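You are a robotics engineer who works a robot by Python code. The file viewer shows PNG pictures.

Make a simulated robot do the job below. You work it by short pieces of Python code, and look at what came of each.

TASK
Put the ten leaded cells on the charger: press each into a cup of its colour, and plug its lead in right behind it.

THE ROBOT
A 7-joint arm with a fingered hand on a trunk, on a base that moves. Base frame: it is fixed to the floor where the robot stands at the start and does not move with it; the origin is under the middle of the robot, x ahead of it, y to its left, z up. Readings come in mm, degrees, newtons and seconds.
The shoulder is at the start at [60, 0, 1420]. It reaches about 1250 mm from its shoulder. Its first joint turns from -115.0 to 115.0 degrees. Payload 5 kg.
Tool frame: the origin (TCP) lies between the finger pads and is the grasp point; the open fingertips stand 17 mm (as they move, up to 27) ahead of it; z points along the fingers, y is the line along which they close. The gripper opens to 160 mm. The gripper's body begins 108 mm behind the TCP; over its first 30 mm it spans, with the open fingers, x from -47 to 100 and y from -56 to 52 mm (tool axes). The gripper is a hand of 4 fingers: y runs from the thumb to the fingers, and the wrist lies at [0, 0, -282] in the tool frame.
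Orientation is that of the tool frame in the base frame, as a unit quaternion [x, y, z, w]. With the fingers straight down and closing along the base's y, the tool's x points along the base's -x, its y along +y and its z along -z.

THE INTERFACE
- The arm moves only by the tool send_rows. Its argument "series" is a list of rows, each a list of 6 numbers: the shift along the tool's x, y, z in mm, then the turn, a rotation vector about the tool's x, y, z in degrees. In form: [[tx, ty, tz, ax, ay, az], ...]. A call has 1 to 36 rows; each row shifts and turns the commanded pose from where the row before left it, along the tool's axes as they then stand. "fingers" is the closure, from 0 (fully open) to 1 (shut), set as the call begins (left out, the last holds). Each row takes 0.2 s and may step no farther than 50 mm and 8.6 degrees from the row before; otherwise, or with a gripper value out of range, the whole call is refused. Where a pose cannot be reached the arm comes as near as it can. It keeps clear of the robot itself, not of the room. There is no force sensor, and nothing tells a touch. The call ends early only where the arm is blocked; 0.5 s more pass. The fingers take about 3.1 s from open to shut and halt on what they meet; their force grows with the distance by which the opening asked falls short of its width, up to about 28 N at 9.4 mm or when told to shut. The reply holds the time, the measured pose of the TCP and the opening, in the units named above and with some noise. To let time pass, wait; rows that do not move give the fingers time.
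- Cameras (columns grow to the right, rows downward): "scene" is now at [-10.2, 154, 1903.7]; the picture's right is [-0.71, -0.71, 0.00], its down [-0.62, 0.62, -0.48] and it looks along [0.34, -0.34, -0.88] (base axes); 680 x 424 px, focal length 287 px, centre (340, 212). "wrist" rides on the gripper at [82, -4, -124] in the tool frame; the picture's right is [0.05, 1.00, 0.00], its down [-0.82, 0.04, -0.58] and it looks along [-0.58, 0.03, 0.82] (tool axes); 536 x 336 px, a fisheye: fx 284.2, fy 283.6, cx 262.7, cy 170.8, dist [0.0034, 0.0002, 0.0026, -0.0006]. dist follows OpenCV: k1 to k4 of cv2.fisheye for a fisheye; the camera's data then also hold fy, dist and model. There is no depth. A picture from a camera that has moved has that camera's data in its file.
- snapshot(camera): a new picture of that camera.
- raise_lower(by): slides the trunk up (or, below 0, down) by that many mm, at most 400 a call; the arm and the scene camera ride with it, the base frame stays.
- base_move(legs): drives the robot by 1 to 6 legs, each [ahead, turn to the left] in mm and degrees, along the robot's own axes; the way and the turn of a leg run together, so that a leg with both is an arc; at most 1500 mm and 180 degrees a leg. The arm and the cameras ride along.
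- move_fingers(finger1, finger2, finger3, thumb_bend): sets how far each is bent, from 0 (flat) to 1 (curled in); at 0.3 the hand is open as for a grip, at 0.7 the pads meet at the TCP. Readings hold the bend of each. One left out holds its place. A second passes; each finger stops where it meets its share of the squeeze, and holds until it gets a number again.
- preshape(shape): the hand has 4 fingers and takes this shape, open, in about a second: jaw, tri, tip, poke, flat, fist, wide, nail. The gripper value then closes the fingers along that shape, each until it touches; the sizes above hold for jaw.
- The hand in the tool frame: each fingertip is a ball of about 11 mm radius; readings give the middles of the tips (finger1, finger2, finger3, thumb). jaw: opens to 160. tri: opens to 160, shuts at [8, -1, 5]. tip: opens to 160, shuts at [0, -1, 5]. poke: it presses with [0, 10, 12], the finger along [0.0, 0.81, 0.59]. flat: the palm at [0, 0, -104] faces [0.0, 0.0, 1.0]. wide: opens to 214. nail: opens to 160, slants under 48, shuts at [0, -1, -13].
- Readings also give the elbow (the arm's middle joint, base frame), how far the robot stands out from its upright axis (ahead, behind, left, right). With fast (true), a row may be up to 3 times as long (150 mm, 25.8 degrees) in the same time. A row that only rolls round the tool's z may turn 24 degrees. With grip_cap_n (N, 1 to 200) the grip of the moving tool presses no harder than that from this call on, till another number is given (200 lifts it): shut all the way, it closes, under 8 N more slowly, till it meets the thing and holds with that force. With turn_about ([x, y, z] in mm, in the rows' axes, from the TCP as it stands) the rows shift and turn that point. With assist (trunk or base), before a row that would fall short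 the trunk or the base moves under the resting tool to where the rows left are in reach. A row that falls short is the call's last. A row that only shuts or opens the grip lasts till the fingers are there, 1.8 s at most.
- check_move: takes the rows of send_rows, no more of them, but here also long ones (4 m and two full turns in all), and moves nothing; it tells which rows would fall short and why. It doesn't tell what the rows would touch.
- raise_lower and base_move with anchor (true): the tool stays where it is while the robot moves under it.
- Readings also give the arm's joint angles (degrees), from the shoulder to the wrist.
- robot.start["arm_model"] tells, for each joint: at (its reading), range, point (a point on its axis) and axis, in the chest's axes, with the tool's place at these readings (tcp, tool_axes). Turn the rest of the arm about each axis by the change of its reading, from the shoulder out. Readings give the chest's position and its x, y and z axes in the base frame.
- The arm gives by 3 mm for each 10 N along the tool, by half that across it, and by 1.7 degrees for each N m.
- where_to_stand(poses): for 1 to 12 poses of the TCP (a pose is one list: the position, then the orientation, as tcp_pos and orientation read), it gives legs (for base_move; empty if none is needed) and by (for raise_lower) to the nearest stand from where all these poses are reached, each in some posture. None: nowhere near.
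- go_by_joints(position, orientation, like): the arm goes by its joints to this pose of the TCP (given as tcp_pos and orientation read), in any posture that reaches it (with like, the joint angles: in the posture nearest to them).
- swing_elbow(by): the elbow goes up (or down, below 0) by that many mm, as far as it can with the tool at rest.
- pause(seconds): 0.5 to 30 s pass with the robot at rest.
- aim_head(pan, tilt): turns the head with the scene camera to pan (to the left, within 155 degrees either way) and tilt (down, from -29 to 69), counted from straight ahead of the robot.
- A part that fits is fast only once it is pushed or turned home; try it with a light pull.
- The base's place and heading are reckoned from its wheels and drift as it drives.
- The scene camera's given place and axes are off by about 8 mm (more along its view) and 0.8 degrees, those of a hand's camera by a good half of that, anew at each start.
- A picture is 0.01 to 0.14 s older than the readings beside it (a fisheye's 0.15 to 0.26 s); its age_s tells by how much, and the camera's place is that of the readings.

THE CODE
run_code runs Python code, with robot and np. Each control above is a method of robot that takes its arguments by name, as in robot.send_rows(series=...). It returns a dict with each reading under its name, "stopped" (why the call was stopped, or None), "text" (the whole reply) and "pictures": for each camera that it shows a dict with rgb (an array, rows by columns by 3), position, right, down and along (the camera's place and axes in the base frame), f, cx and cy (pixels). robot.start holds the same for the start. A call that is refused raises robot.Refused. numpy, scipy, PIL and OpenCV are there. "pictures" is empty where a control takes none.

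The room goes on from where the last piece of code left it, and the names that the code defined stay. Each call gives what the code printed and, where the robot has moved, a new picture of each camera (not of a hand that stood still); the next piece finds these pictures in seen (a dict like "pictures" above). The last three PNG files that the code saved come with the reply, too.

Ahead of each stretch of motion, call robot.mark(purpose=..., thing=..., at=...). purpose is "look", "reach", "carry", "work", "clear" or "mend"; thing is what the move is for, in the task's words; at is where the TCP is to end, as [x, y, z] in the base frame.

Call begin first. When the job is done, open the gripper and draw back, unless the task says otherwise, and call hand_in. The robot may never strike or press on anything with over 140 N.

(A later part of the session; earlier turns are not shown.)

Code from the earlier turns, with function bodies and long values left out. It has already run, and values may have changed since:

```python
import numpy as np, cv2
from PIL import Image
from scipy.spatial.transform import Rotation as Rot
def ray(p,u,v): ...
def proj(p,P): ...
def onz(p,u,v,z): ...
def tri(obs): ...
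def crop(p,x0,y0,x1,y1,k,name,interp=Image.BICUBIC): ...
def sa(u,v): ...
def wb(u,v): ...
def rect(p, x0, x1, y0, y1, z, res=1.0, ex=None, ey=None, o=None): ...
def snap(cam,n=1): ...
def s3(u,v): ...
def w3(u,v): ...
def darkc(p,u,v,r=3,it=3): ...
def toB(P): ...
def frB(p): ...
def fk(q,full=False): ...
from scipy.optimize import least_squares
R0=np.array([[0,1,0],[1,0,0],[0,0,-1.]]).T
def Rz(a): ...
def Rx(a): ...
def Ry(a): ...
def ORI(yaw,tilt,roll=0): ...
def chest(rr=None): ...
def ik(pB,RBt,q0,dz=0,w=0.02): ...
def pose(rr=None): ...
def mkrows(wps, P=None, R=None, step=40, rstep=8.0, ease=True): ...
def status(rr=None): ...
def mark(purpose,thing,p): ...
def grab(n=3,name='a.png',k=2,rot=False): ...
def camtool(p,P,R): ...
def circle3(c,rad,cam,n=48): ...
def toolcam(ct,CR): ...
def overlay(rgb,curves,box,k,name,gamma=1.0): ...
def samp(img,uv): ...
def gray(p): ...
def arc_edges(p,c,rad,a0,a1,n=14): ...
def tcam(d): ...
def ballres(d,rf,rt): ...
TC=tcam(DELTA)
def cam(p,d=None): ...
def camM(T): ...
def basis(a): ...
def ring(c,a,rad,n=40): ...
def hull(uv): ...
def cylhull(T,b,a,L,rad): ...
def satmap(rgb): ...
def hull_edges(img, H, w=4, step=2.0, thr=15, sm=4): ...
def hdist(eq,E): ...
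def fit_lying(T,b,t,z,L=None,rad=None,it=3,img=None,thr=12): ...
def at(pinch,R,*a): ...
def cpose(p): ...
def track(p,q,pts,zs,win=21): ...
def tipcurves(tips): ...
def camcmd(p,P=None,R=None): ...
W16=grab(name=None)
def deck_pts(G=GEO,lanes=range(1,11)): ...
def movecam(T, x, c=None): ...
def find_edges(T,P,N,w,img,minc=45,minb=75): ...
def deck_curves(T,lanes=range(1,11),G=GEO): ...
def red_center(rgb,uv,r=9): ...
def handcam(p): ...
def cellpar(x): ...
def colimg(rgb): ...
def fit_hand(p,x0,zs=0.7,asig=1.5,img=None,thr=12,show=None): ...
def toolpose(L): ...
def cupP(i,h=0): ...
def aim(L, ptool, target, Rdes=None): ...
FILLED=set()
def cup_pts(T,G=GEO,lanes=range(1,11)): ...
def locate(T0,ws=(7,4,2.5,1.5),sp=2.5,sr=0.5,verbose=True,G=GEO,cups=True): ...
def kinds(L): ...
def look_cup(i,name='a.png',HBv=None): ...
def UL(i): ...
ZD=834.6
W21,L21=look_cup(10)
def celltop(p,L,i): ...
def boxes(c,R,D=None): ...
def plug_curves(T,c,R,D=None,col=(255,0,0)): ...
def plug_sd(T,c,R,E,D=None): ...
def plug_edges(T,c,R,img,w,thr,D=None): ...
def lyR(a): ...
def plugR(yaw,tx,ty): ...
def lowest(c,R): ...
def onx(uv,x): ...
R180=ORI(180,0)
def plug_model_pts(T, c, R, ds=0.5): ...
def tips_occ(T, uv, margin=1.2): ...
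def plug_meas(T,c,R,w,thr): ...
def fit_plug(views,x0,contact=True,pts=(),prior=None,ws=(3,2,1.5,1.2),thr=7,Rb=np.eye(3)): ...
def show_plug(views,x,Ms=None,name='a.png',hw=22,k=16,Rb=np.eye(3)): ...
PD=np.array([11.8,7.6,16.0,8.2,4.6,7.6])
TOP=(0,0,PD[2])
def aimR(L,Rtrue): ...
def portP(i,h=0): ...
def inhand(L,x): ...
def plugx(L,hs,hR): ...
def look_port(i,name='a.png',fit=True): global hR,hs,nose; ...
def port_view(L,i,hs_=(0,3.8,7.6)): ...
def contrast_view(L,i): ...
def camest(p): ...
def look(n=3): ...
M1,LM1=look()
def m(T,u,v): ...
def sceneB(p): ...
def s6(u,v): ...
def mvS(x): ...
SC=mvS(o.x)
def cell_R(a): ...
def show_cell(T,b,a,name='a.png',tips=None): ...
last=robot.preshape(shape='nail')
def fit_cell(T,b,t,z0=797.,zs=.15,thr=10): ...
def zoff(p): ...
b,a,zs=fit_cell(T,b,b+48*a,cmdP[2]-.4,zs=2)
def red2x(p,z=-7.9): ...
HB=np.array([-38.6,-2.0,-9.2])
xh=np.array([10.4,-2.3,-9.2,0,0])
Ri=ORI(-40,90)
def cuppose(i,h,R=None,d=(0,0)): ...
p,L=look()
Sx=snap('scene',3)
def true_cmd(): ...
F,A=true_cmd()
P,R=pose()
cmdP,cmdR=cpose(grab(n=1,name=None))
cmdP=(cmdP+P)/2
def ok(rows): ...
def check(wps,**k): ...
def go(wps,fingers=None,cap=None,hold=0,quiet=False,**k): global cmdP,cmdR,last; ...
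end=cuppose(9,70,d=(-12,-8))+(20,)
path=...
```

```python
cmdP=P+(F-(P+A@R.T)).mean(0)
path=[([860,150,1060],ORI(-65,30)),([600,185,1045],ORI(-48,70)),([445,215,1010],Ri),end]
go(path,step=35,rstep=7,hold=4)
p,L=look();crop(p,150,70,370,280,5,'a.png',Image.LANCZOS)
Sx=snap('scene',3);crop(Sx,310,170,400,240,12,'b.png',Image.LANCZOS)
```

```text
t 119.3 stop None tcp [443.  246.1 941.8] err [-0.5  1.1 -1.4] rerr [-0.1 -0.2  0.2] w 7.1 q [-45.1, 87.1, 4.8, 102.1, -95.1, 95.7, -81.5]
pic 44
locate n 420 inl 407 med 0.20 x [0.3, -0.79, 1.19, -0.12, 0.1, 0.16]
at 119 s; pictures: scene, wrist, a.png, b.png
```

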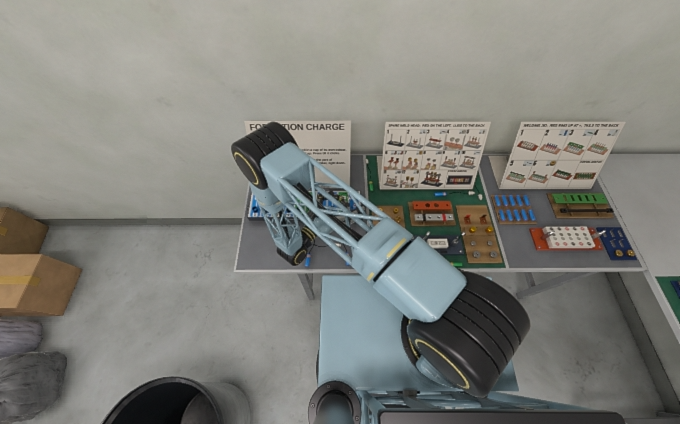

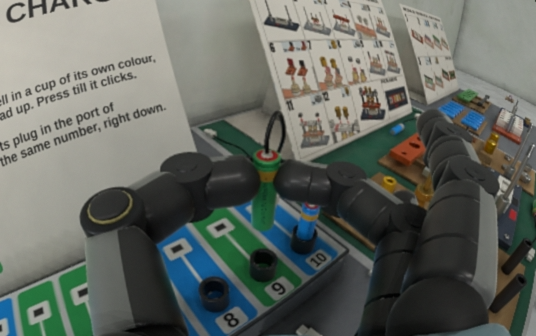

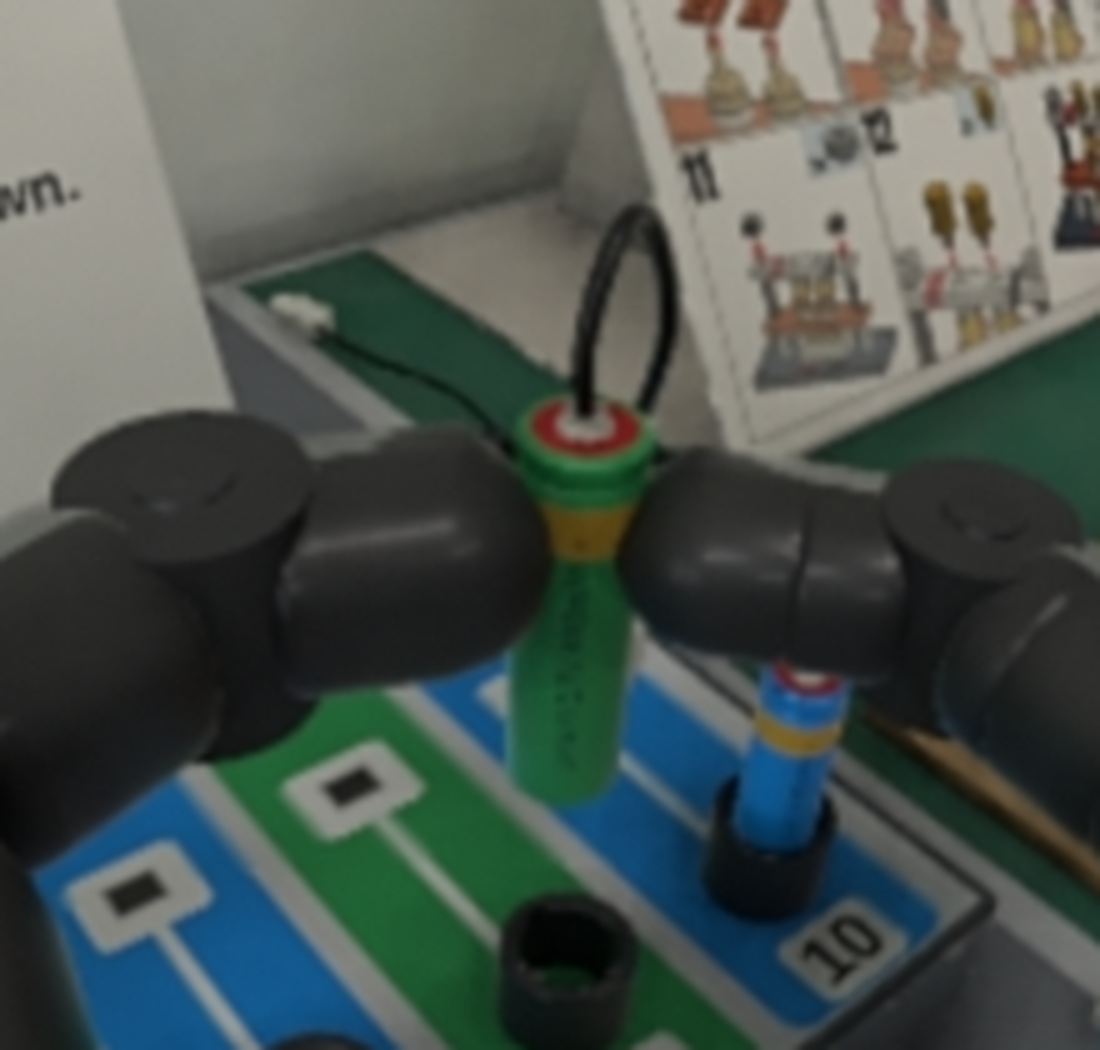

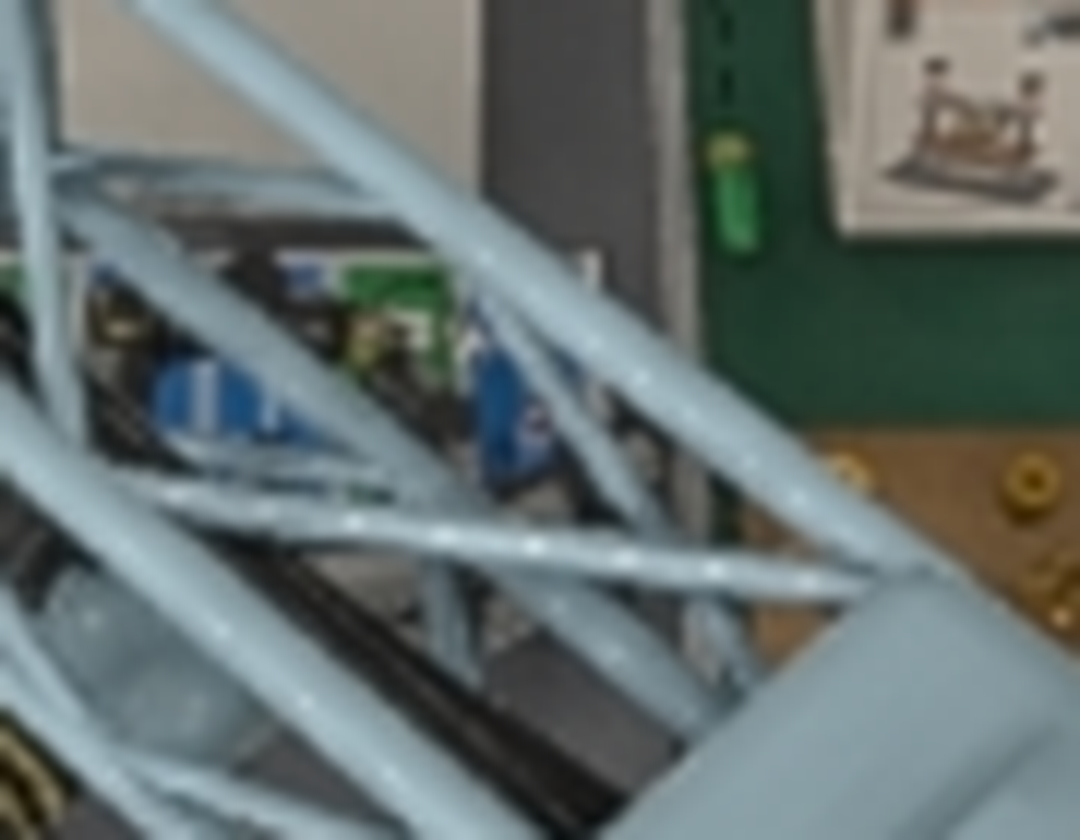

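```python
def cup_view(L,i,name='a.png'):
    P,R=toolpose(L);print('bottom rel cup',P+R@HB-cupP(i),'axis',np.round(R[:,0],3).tolist(),'tips',L['tips'][1],L['tips'][3])
    im=np.hstack([overlay(L['rgb'],c,(205,90,325,270),6,None,0.6) for c in([],deck_curves(L,[i])[3:]+[(cylhull(TC,*cellpar(xh))[0],(255,0,0))])])
    if name: Image.fromarray(im).save(name)
    return im
go([aim(L,HB,cupP(9,40)+[-17,5,0])+(10,),aim(L,HB,cupP(9,20)+[-17,5,0])+(6,),aim(L,HB,cupP(9,20))+(5,)],hold=2)
p,L=look();cup_view(L,9);
```

```text
t 121.9 stop None tcp [454.9 251.3 892.5] err [-0.2 -1.7 -1.4] rerr [-0.1 -0.3  0.3] w 7.0 q [-44.9, 92.7, 3.6, 96.6, -96.0, 94.6, -81.4]
pic 45
locate n 267 inl 254 med 0.20 x [-0.63, -0.13, 0.52, -0.15, 0.14, 0.27]
bottom rel cup [ 0.1 -1.7 18.7] axis [0.002, 0.003, 1.0] tips [0.4, 13.0, -13.1] [-0.4, -16.4, -14.8]
at 122 s; pictures: scene, wrist, a.png
```

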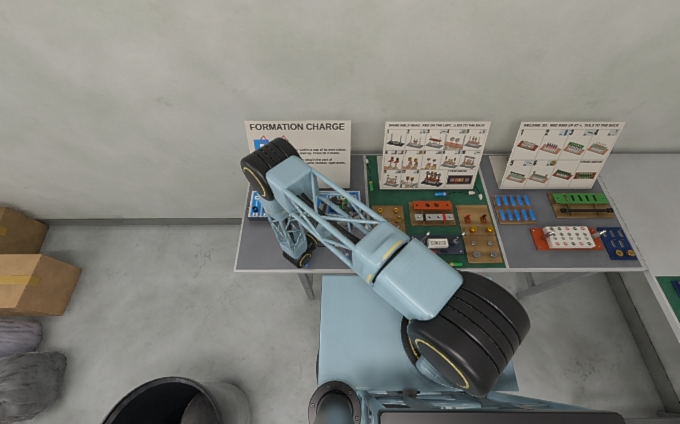

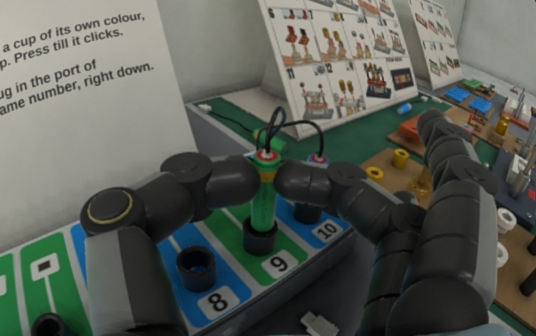

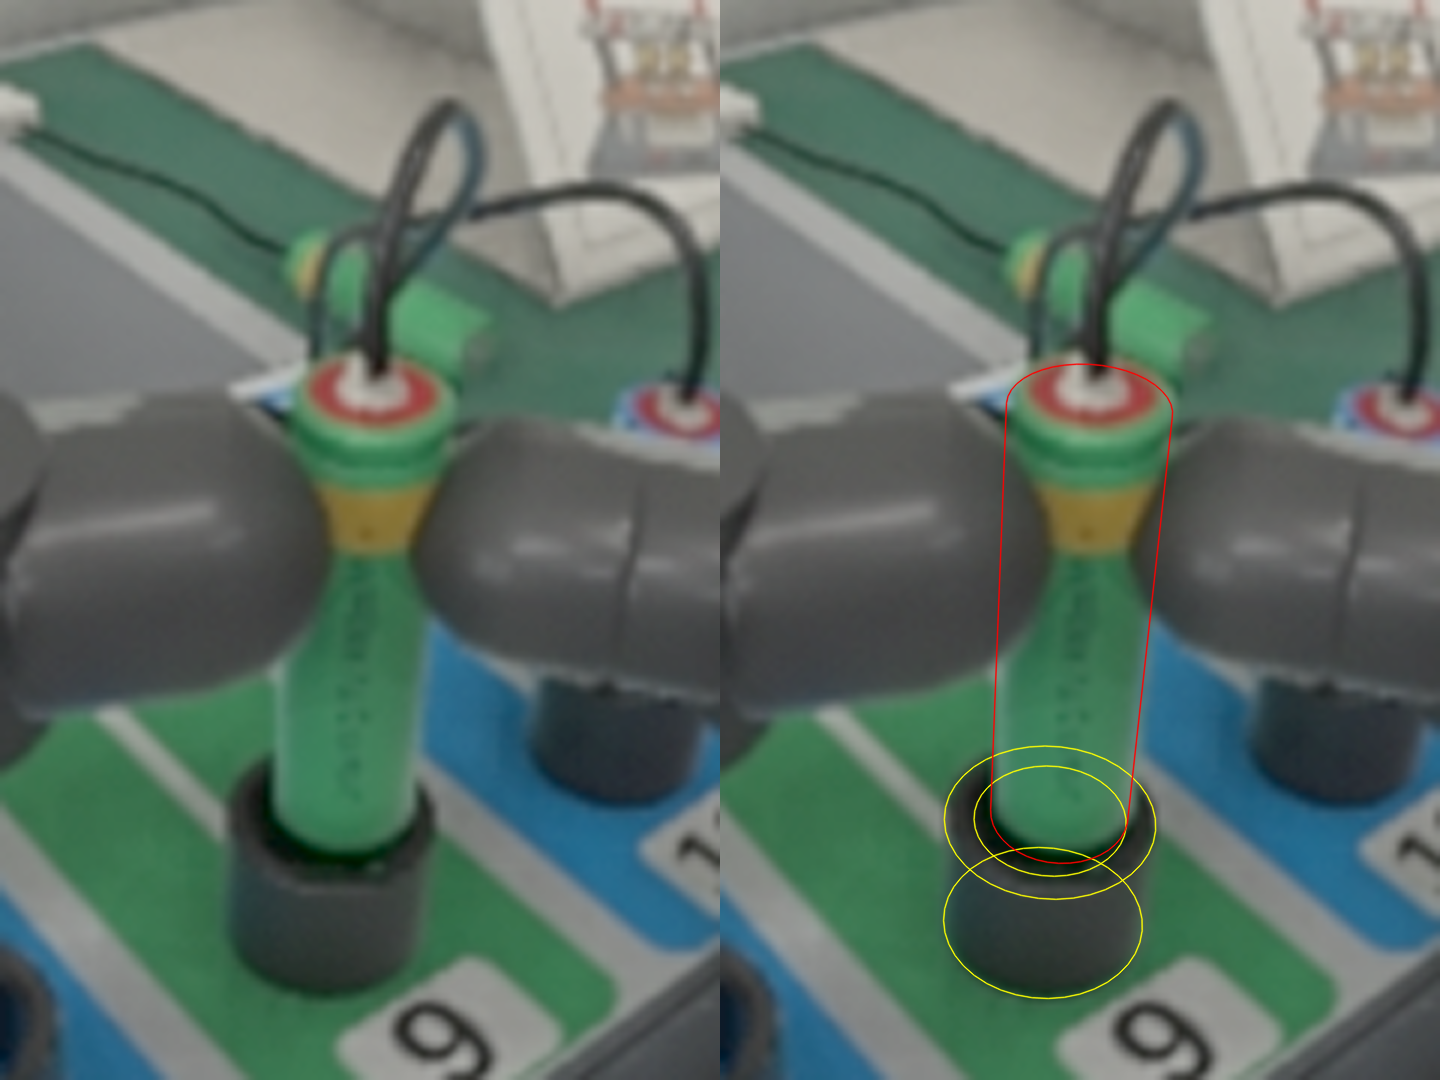

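```python
HB=np.array([-38.4,-1.6,-8.5])
mark('work','green cell',cuppose(9,0)[0])
go([aim(L,HB,cupP(9,18.5))+(2,),aim(L,HB,cupP(9,11))+(3,)],hold=1)
p,L=look();cup_view(L,9);celltop(p,L,9)
```

```text
t 123.1 stop None tcp [455.5 253.1 883.3] err [ 1.4 -1.3 -2.6] rerr [-0.1 -0.3  0.2] w 7.1 q [-45.0, 93.5, 3.4, 95.4, -95.9, 94.4, -81.8]
pic 46
locate n 250 inl 232 med 0.20 x [-0.84, -0.01, 2.35, -0.16, 0.19, 0.22]
bottom rel cup [ 0.2 -0.1 12.3] axis [0.003, 0.003, 1.0] tips [0.4, 13.0, -13.1] [-0.4, -16.4, -14.8]
red [266.3 155.7] top rel cup [-0.3  0.3 61.8]
at 123 s; pictures: scene, wrist, a.png
```

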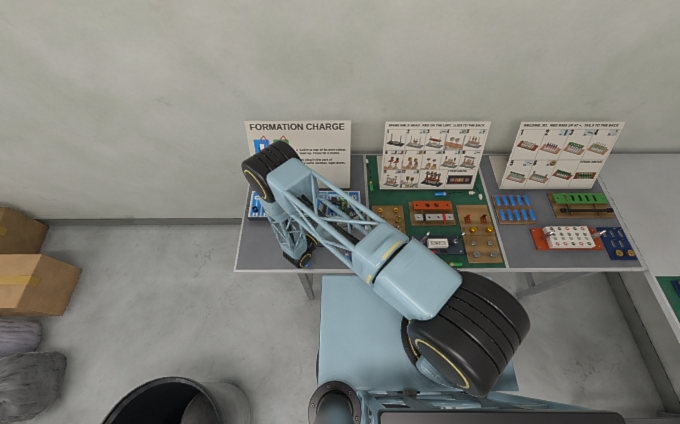

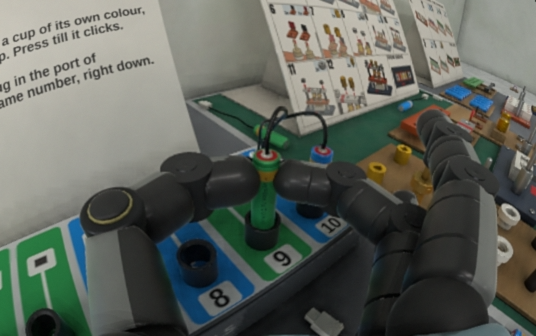

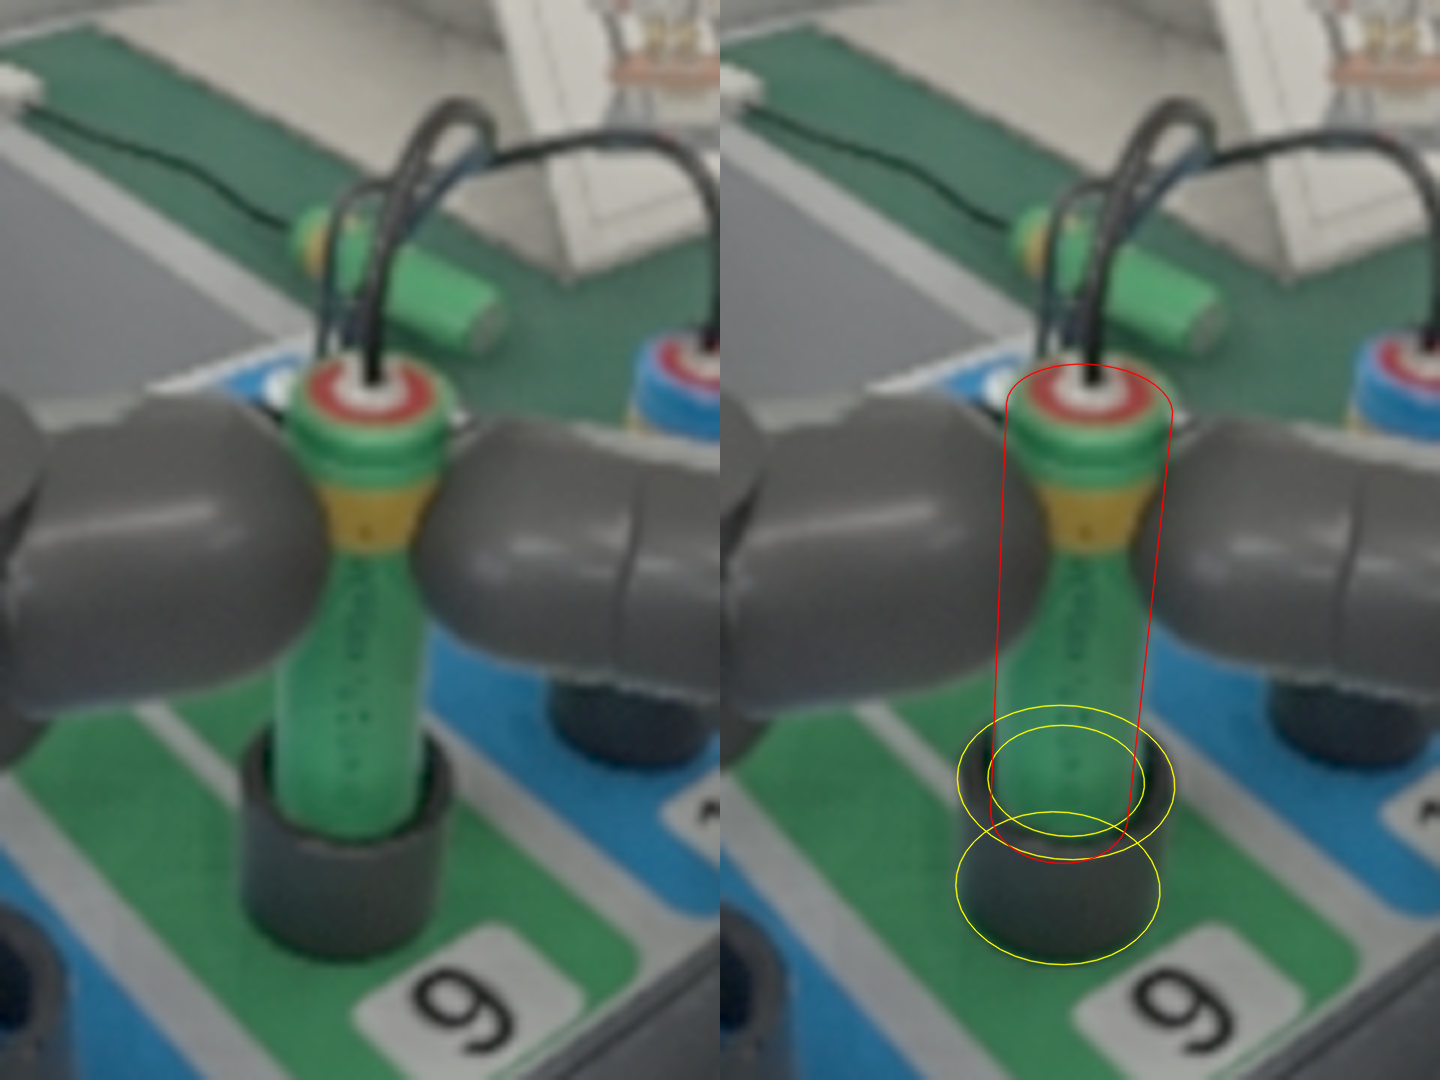

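```python
def press_cell(i,top):
    go([(cmdP+[0,0,-(top-48.6)-3.0],cmdR,3.5)],hold=1)
    p,L=look();t1=celltop(p,L,i);a=cup_view(L,i,None);h1=toolpose(L)[0][2]
    go([(cmdP+[0,0,4.8],cmdR,3)],hold=1)
    p,L=look();t2=celltop(p,L,i);b=cup_view(L,i,None);print('hand rose',round(toolpose(L)[0][2]-h1,1))
    Image.fromarray(np.hstack([a[:,:720],b[:,:720]])).save('a.png')
    return p,L
p,L=press_cell(9,61.8);LA=L
```

```text
t 124.4 stop None tcp [452.8 252.5 870.7] err [-1.4 -1.9  1. ] rerr [-0.2 -0.4  0.1] w 7.1 q [-44.7, 95.0, 3.7, 93.6, -96.2, 94.7, -82.1]
pic 47
locate n 217 inl 198 med 0.22 x [-0.03, -0.74, 2.65, -0.17, 0.16, 0.09]
red [266.  155.2] top rel cup [-0.8  0.7 48.9]
bottom rel cup [-0.5 -0.3 -0.6] axis [0.003, 0.003, 1.0] tips [0.4, 13.0, -13.1] [-0.4, -16.4, -14.8]
t 125.2 stop None tcp [453.9 253.7 871.5] err [-0.2 -0.7 -3. ] rerr [-0.3 -0.2  0.2] w 6.6 q [-44.8, 94.7, 3.7, 93.9, -96.2, 94.6, -82.2]
pic 48
locate n 237 inl 218 med 0.22 x [-0.56, -0.26, 0.78, -0.28, 0.21, 0.18]
red [266.2 155.6] top rel cup [-0.9  0.9 48.4]
bottom rel cup [-0.6  0.2 -1. ] axis [0.004, 0.005, 1.0] tips [-0.1, 13.5, -11.8] [-0.2, -15.9, -14.8]
hand rose -0.5
at 125 s; pictures: scene, wrist, a.png
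```

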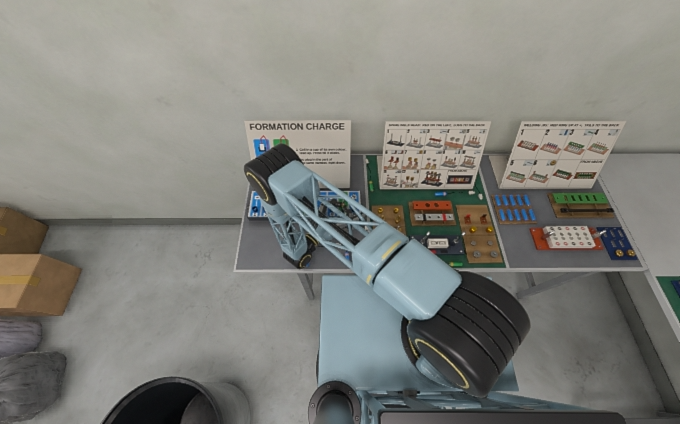

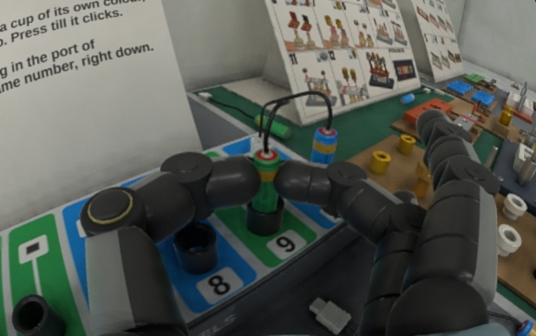

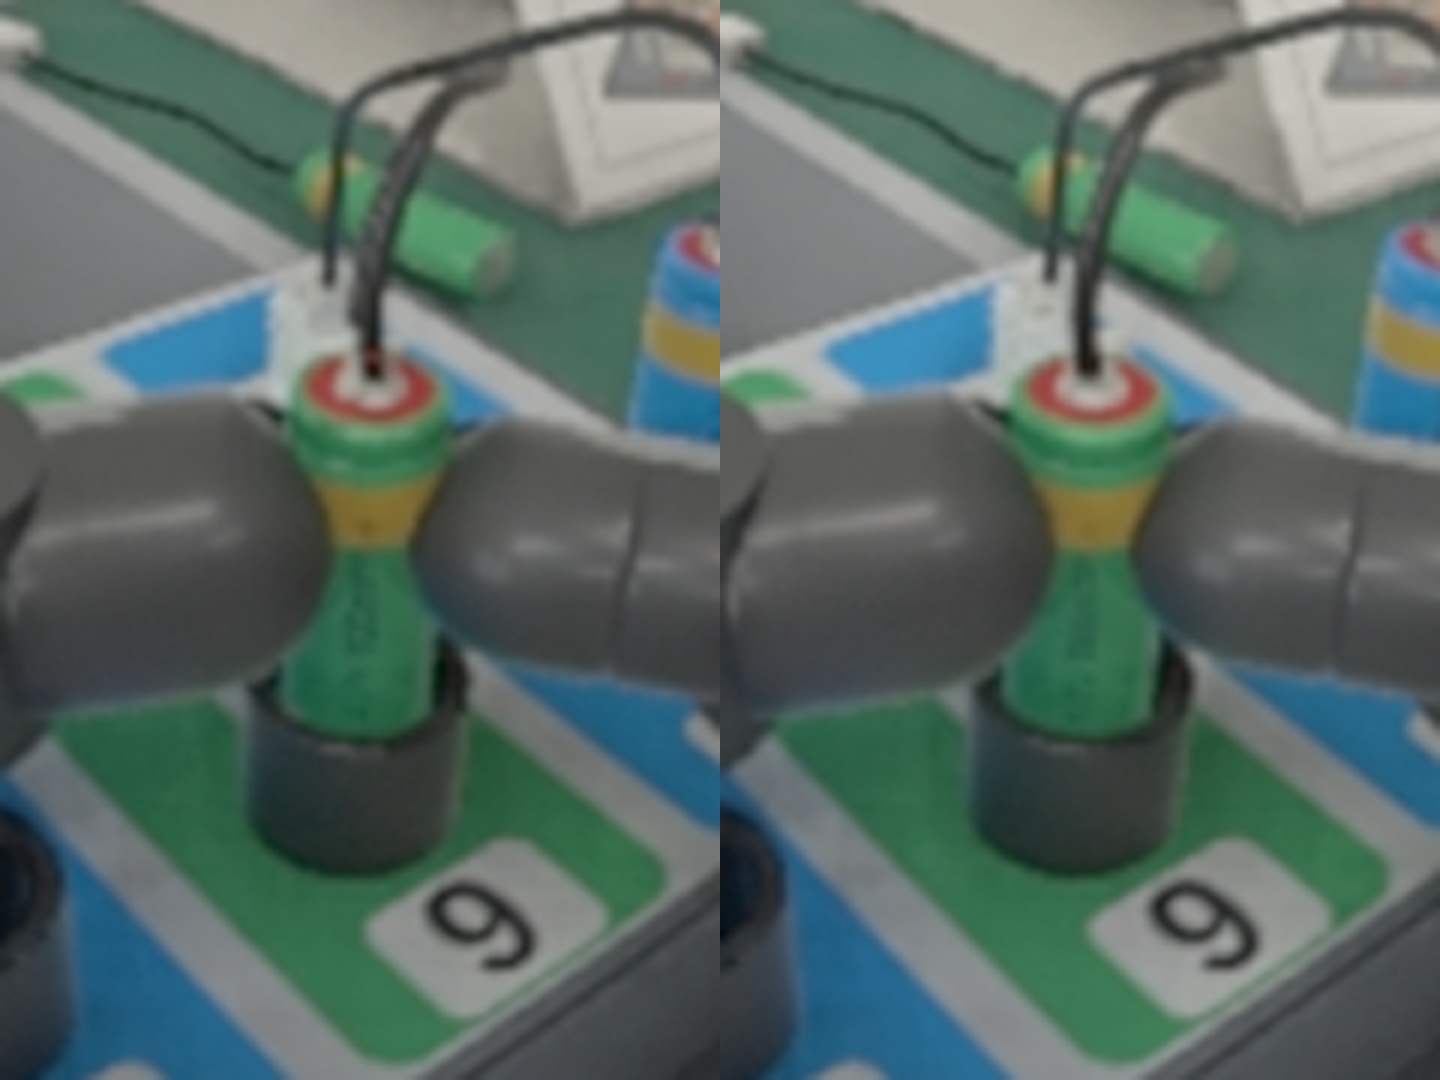

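```python
FILLED.add(9)
def release_cell(what):
    p0=cmdP+[0,0,-1.5];z=cmdR[:,2].copy()
    pe=p0-40*z+[0,0,62];Re=ORI(-25,68)
    mark('clear',what,pe)
    go([(p0,cmdR)],fingers=0.8,cap=200,hold=3,quiet=True)
    go([(p0-22*z+[0,0,10],cmdR,12),(pe,Re,15)],hold=1)
    p,L=look(4);u,v=proj(L,portP(min(FILLED),15)+[5,-20,0]).astype(int)
    crop(p,u-55,v-60,u+55,v+50,11,'a.png',Image.LANCZOS);print('crop origin',u-55,v-60,'k 11')
    return p,L
p,LB=release_cell('green cell')
```

```text
t 128.3 stop None tcp [428.1 224.  933.6] err [-0.4  0.2 -1.4] rerr [-0.  -0.1  0.4] w 33.6 q [-42.9, 77.3, 5.9, 120.2, -115.1, 80.3, -75.9]
pic 49
locate n 582 inl 555 med 0.19 x [1.53, -0.96, 1.36, -0.1, 0.46, 0.0]
crop origin 202 92 k 11
at 128 s; pictures: scene, wrist, a.png
```

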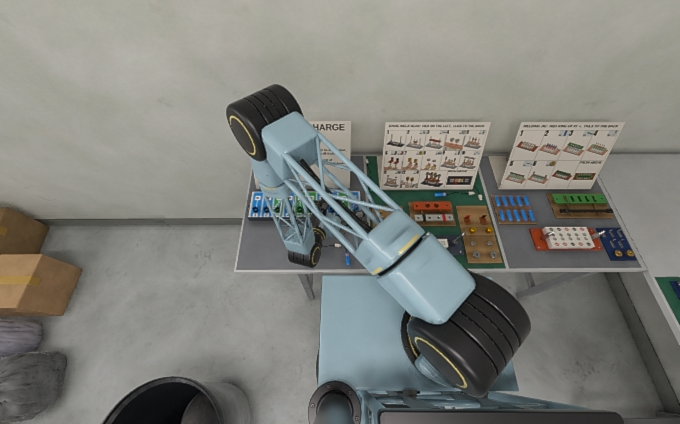

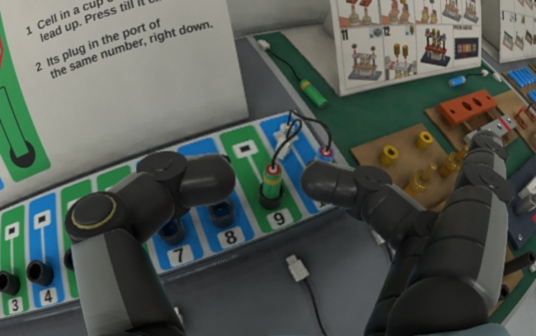

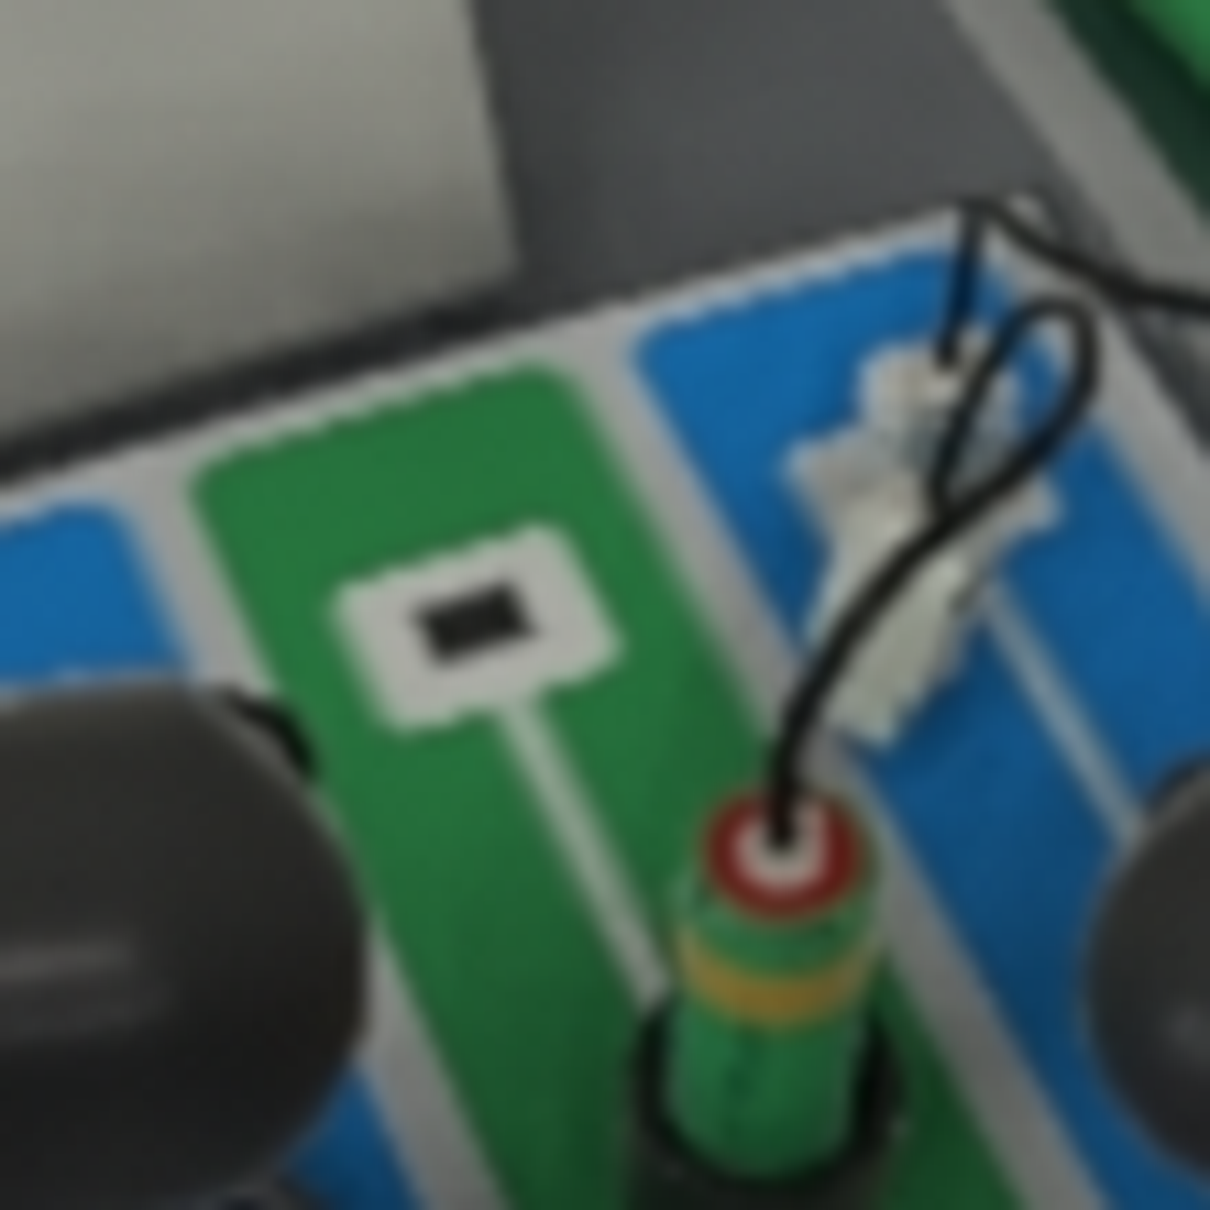

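```python
def init_plug(L,nose_uv,top_uv,far=True):
    N=onz(L,*nose_uv,ZD+1.5);o,d=ray(L,*top_uv);Lp=PD[2]+PD[5]
    b=(o-N)@d;disc=b*b-((o-N)@(o-N)-Lp**2)
    sol=[o+d*(-b+s_*np.sqrt(max(disc,0))) for s_ in(-1,1)];print('nose',N-portP(min(FILLED)),'tops',[q-portP(min(FILLED)) for q in sol])
    return N,sol
def x_from(N,Tp,yaw):
    z=(Tp-N)/np.linalg.norm(Tp-N);ax=np.cross([0,0,1.],z);n=np.linalg.norm(ax);rv=np.degrees(ax/max(n,1e-9)*np.arctan2(n,z[2]))
    return np.r_[N+z*PD[5],yaw,rv[:2]]
N,sol=init_plug(LB,(279.0,156.3),(287,139.7))
res=[]
for yaw in(-70,-45,-20,10):
    x,Ms=fit_plug([LB],x_from(N,sol[0],yaw),pts=[(LB,(287,139.7),TOP)]);res.append((x,Ms))
ims=[]
for x,Ms in res:
    ims.append(overlay(LB['rgb'],plug_curves(LB,x[:3],plugR(*x[3:])),(268,128,298,166),13,None,.8))
Image.fromarray(np.hstack([overlay(LB['rgb'],[],(268,128,298,166),13,None,.8)]+ims)).save('a.png')
```

```text
nose [ 27.4 -22.8   1.5] tops [array([ 33.8, -22.1,  24.2]), array([44.4, -6.5,  1.2])]
plug [477.8, 286.9, 842.7, -62.4, -4.9, 16.1] n [136] med 0.12
plug [477.8, 286.9, 842.7, -62.4, -5.7, 17.4] n [137] med 0.13
plug [476.8, 286.4, 843.3, -26.4, -1.7, 17.9] n [99] med 0.14
plug [476.9, 286.1, 843.2, -21.0, -3.1, 15.7] n [91] med 0.12
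at 128 s; pictures: a.png
```

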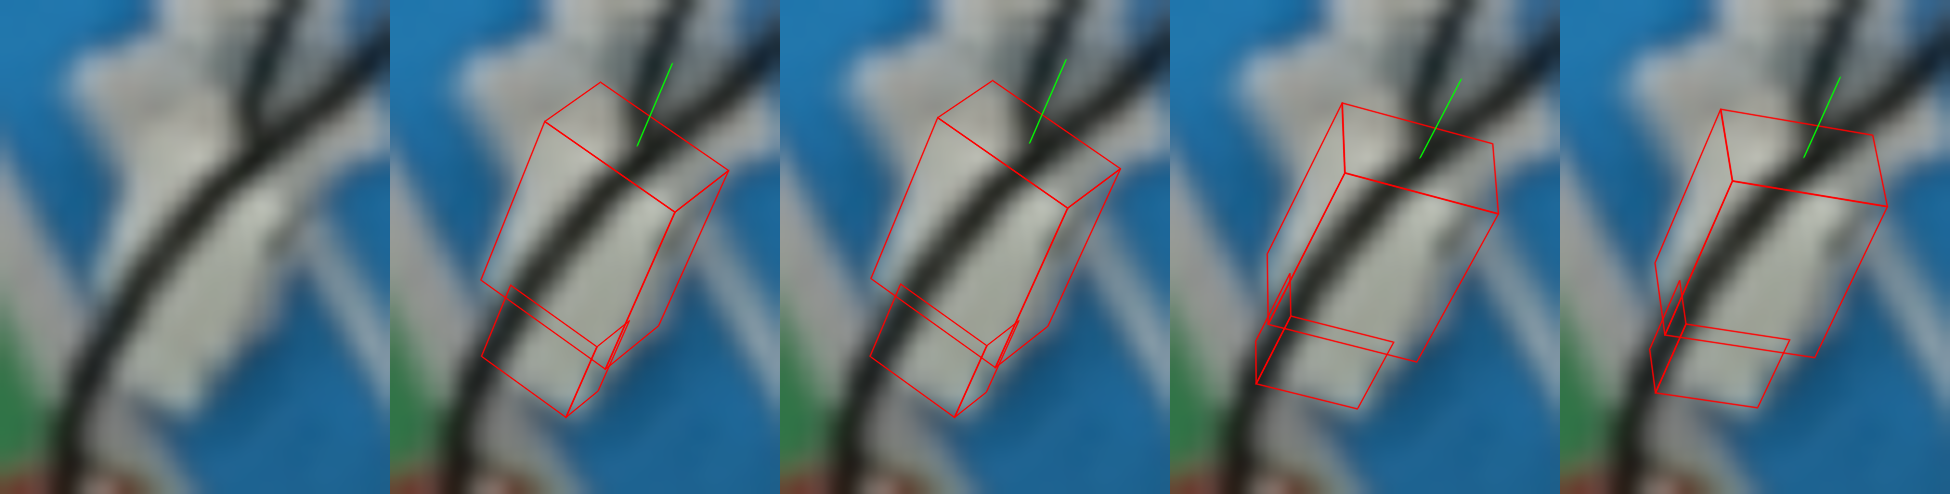

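```python
xp=res[0][0]
Rg=plugR(-50,*xp[4:])@R180
hov=at([468,276,ZD+108],Rg)
cands=[[([440,230,1000],ORI(20,35)),([455,262,990],ORI(90,5)),hov],[([440,230,1000],ORI(-70,35)),([455,262,1000],ORI(-150,5)),hov]]
for c in cands: check(c)
```

```text
22 would fall short: row 16, 17, 18, 19, 20, 21, 22 (row 16: joint 5, 7 at its end (1 is at the shoulder); short by 4.0 mm and 7.0 degrees; another posture of the arm reaches the last pose; with assist the robot looks for a place from which the rows are in reach)
28 every row is in reach
at 128 s; pictures: scene, wrist
```

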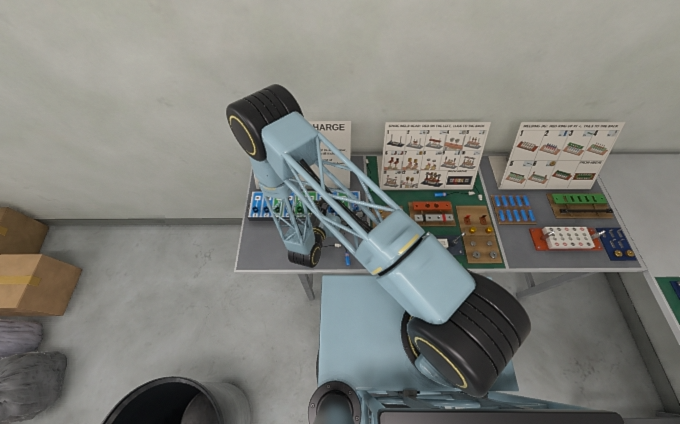

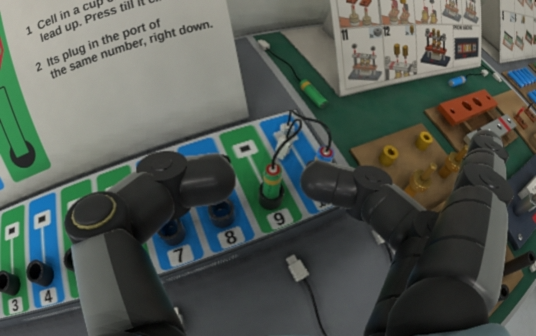

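```python
mark('reach','plug of the cell in cup 9',hov[0])
last=robot.preshape(shape='tip')
go(cands[1],fingers=0.86,hold=1)
p,LC=look(4)
u,v=proj(LC,xp[:3]+[0,-5,20]).astype(int);print(u-60,max(v-70,0))
overlay(p['rgb'],plug_curves(LC,xp[:3],plugR(*xp[3:])),(u-60,max(v-70,0),u+60,v+50),11,'a.png',0.8);
```

```text
t 135.5 stop None tcp [468.4 275.1 948.1] err [-1.  -1.8 -0.3] rerr [-0.2 -0.2  0.1] w 22.1 q [11.9, 60.6, 24.4, 110.5, -17.9, 17.2, -22.0]
pic 50
locate n 582 inl 569 med 0.19 x [-3.1, 1.92, -1.25, -0.62, 0.14, 0.09]
190 76
at 135 s; pictures: scene, wrist, a.png
```

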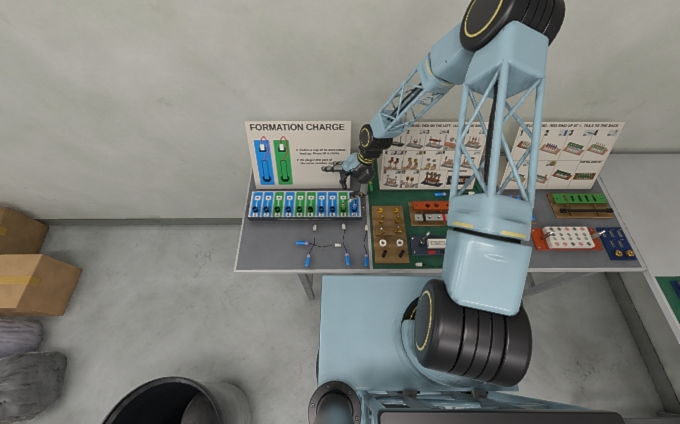

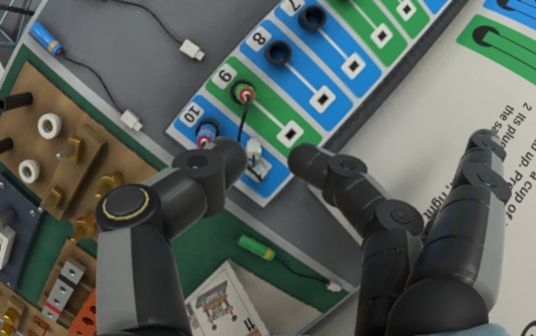

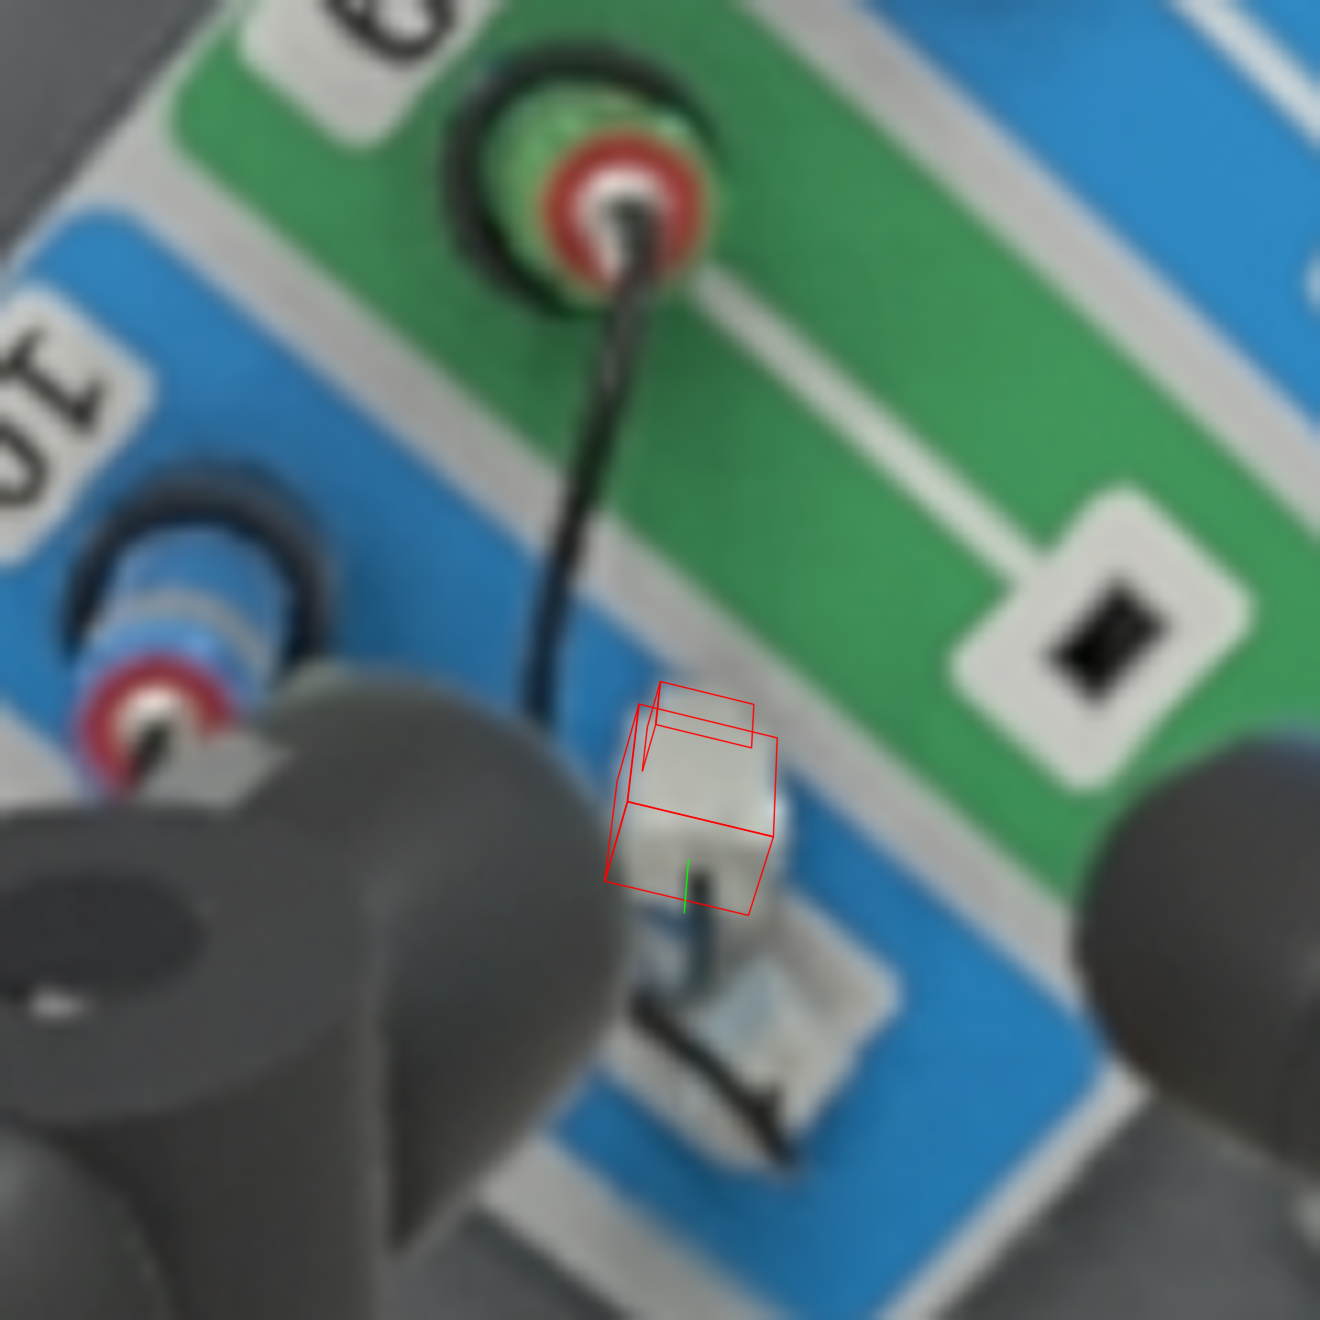

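```python
from scipy.interpolate import CubicSpline
def cpts(org,k,pts): return np.array([[org[0]+(a+.5)/k-.5,org[1]+(b+.5)/k-.5] for a,b in pts])
def fit_lead(obs,A,B,init,dA=(0,0,1),dB=None):
    n=len(init)+2;t=np.linspace(0,1,n);tt=np.linspace(0,1,300)
    def curve(x): return CubicSpline(t,np.vstack([A,x.reshape(-1,3),B]))(tt)
    def f(x):
        C=curve(x);r_=[]
        for T,P in obs:
            uv=proj(T,C);r_.append(np.sqrt(((P[:,None]-uv[None])**2).sum(2).min(1)+.01))
        K=np.vstack([A,x.reshape(-1,3),B]);r_.append(np.diff(K,2,axis=0).ravel()*.04);l=np.linalg.norm(np.diff(K,axis=0),axis=1);r_.append((l-l.mean())*.3)
        d=C[5]-C[0];r_.append((d/np.linalg.norm(d)-dA)*2)
        return np.concatenate(r_)
    o=least_squares(f,np.array(init,float).ravel(),loss='soft_l1');C=curve(o.x)
    print('len %.0f'%np.linalg.norm(np.diff(C,axis=0),axis=1).sum(),'res',np.round(np.percentile(o.fun[:sum(len(P) for T,P in obs)],[50,90]),2).tolist());return C
LC['occ']=None
xp,Ms=fit_plug([LB,LC],xp,pts=[(LC,cpts((190,76),11,[(699,878)])[0],TOP),(LB,(287,139.7),TOP)])
ptop=xp[:3]+plugR(*xp[3:])[:,2]*16
o9=[(LB,cpts((202,92),11,[(785,750),(830,660),(900,570),(960,515),(1030,465),(1085,385),(1085,325),(1055,305),(1010,325),(965,400),(938,480)])),(LC,cpts((190,76),11,[(635,270),(610,390),(575,510),(545,630),(537,710),(695,985),(700,930)])),(LA,cpts((205,90),6,[(368,270),(385,200),(420,120),(460,80),(495,68)]))]
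C9=fit_lead(o9,cupP(9,49),ptop,[[450,249,897],[460,256,906],[473,266,906],[485,275,899],[490,285,886],[487,289,872]])
o10=[(LA,cpts((205,90),6,[(335,180),(350,115),(385,90),(450,65),(550,30),(640,15),(715,50)])),(LB,cpts((202,92),11,[(970,250),(980,205),(1040,250),(1130,290),(1205,308)])),(LC,cpts((190,76),11,[(135,775),(635,1000),(720,1070),(790,1160),(765,1100)])),(LM1,np.array([m(LM1,*q)[1:] for q in [(550,790),(547,730),(565,680),(597,660),(617,675)]]))]
C10=fit_lead(o10,cupP(10,49),portP(10,16),[[494,249,897],[494,260,905],[494,275,903],[494,290,895],[494,303,882],[494,308,866]])
print((C9-[0,0,ZD])[::20]);print((C10-[0,0,ZD])[::20])
print('min gap',np.sqrt(((C9[:,None]-C10[None])**2).sum(2).min()))
```

```text
plug [478.1, 287.0, 842.5, -59.5, -9.8, 17.1] n [121, 119] med 0.20
len 108 res [0.18, 0.29]
len 112 res [0.23, 0.63]
[[448.  247.3  49. ]
 [446.3 247.9  57.4]
 [448.5 249.6  63.6]
 [453.3 252.1  67.5]
 [459.5 255.1  69.2]
 [466.1 258.2  68.6]
 [472.2 261.7  66.7]
 [477.5 266.1  64.9]
 [481.7 271.3  63.1]
 [484.4 276.8  60. ]
 [485.8 282.2  55.4]
 [486.4 286.7  49.7]
 [486.6 289.9  43.3]
 [486.1 291.5  36.5]
 [484.9 291.4  29.6]]
[[494.  247.3  49. ]
 [496.9 248.4  60.4]
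 [495.9 252.6  67.2]
 [492.9 258.4  70.1]
 [490.  264.4  70. ]
 [489.  269.2  67.5]
 [489.  273.2  63.9]
 [488.3 277.6  60.8]
 [487.  282.8  58.1]
 [486.9 289.2  54.8]
 [488.5 296.   50.4]
 [490.6 302.   45.3]
 [492.6 306.2  39.5]
 [494.1 308.6  32.7]
 [494.6 309.4  24.8]]
min gap 2.653561588507813
at 135 s; pictures: none, as the robot has not moved
```

```python
q=C9[91];print(q-[0,0,ZD])
Rl=ORI(180-62,0);CG=np.array([0.5,-0.7,-0.5])
w=aim(LC,CG,q,Rl);mark('mend','lead of the cell in cup 9',w[0])
go([(w[0]+[0,0,18],Rl,12),w+(6,)],hold=1)
p,L=look();LD=L
overlay(p['rgb'],[proj(L,C9),(proj(L,C10),(0,255,0))]+tipcurves(p['tips']),(190,70,350,230),8,'a.png',0.7)
P,R=toolpose(L);print(R.T@(q-P))
```

```text
[463.2 256.8  69.1]
t 137.3 stop None tcp [467.1 256.5 903.9] err [ 1.  -0.9 -0.9] rerr [-0.1 -0.3  0.2] w 22.1 q [-13.6, 59.7, 4.2, 112.5, -25.7, 8.9, 12.0]
pic 51
locate n 389 inl 378 med 0.20 x [-3.82, 0.77, -0.41, -0.2, -0.32, -0.09]
[ 0.7  0.2 -0.3]
at 137 s; pictures: scene, wrist, a.png
```

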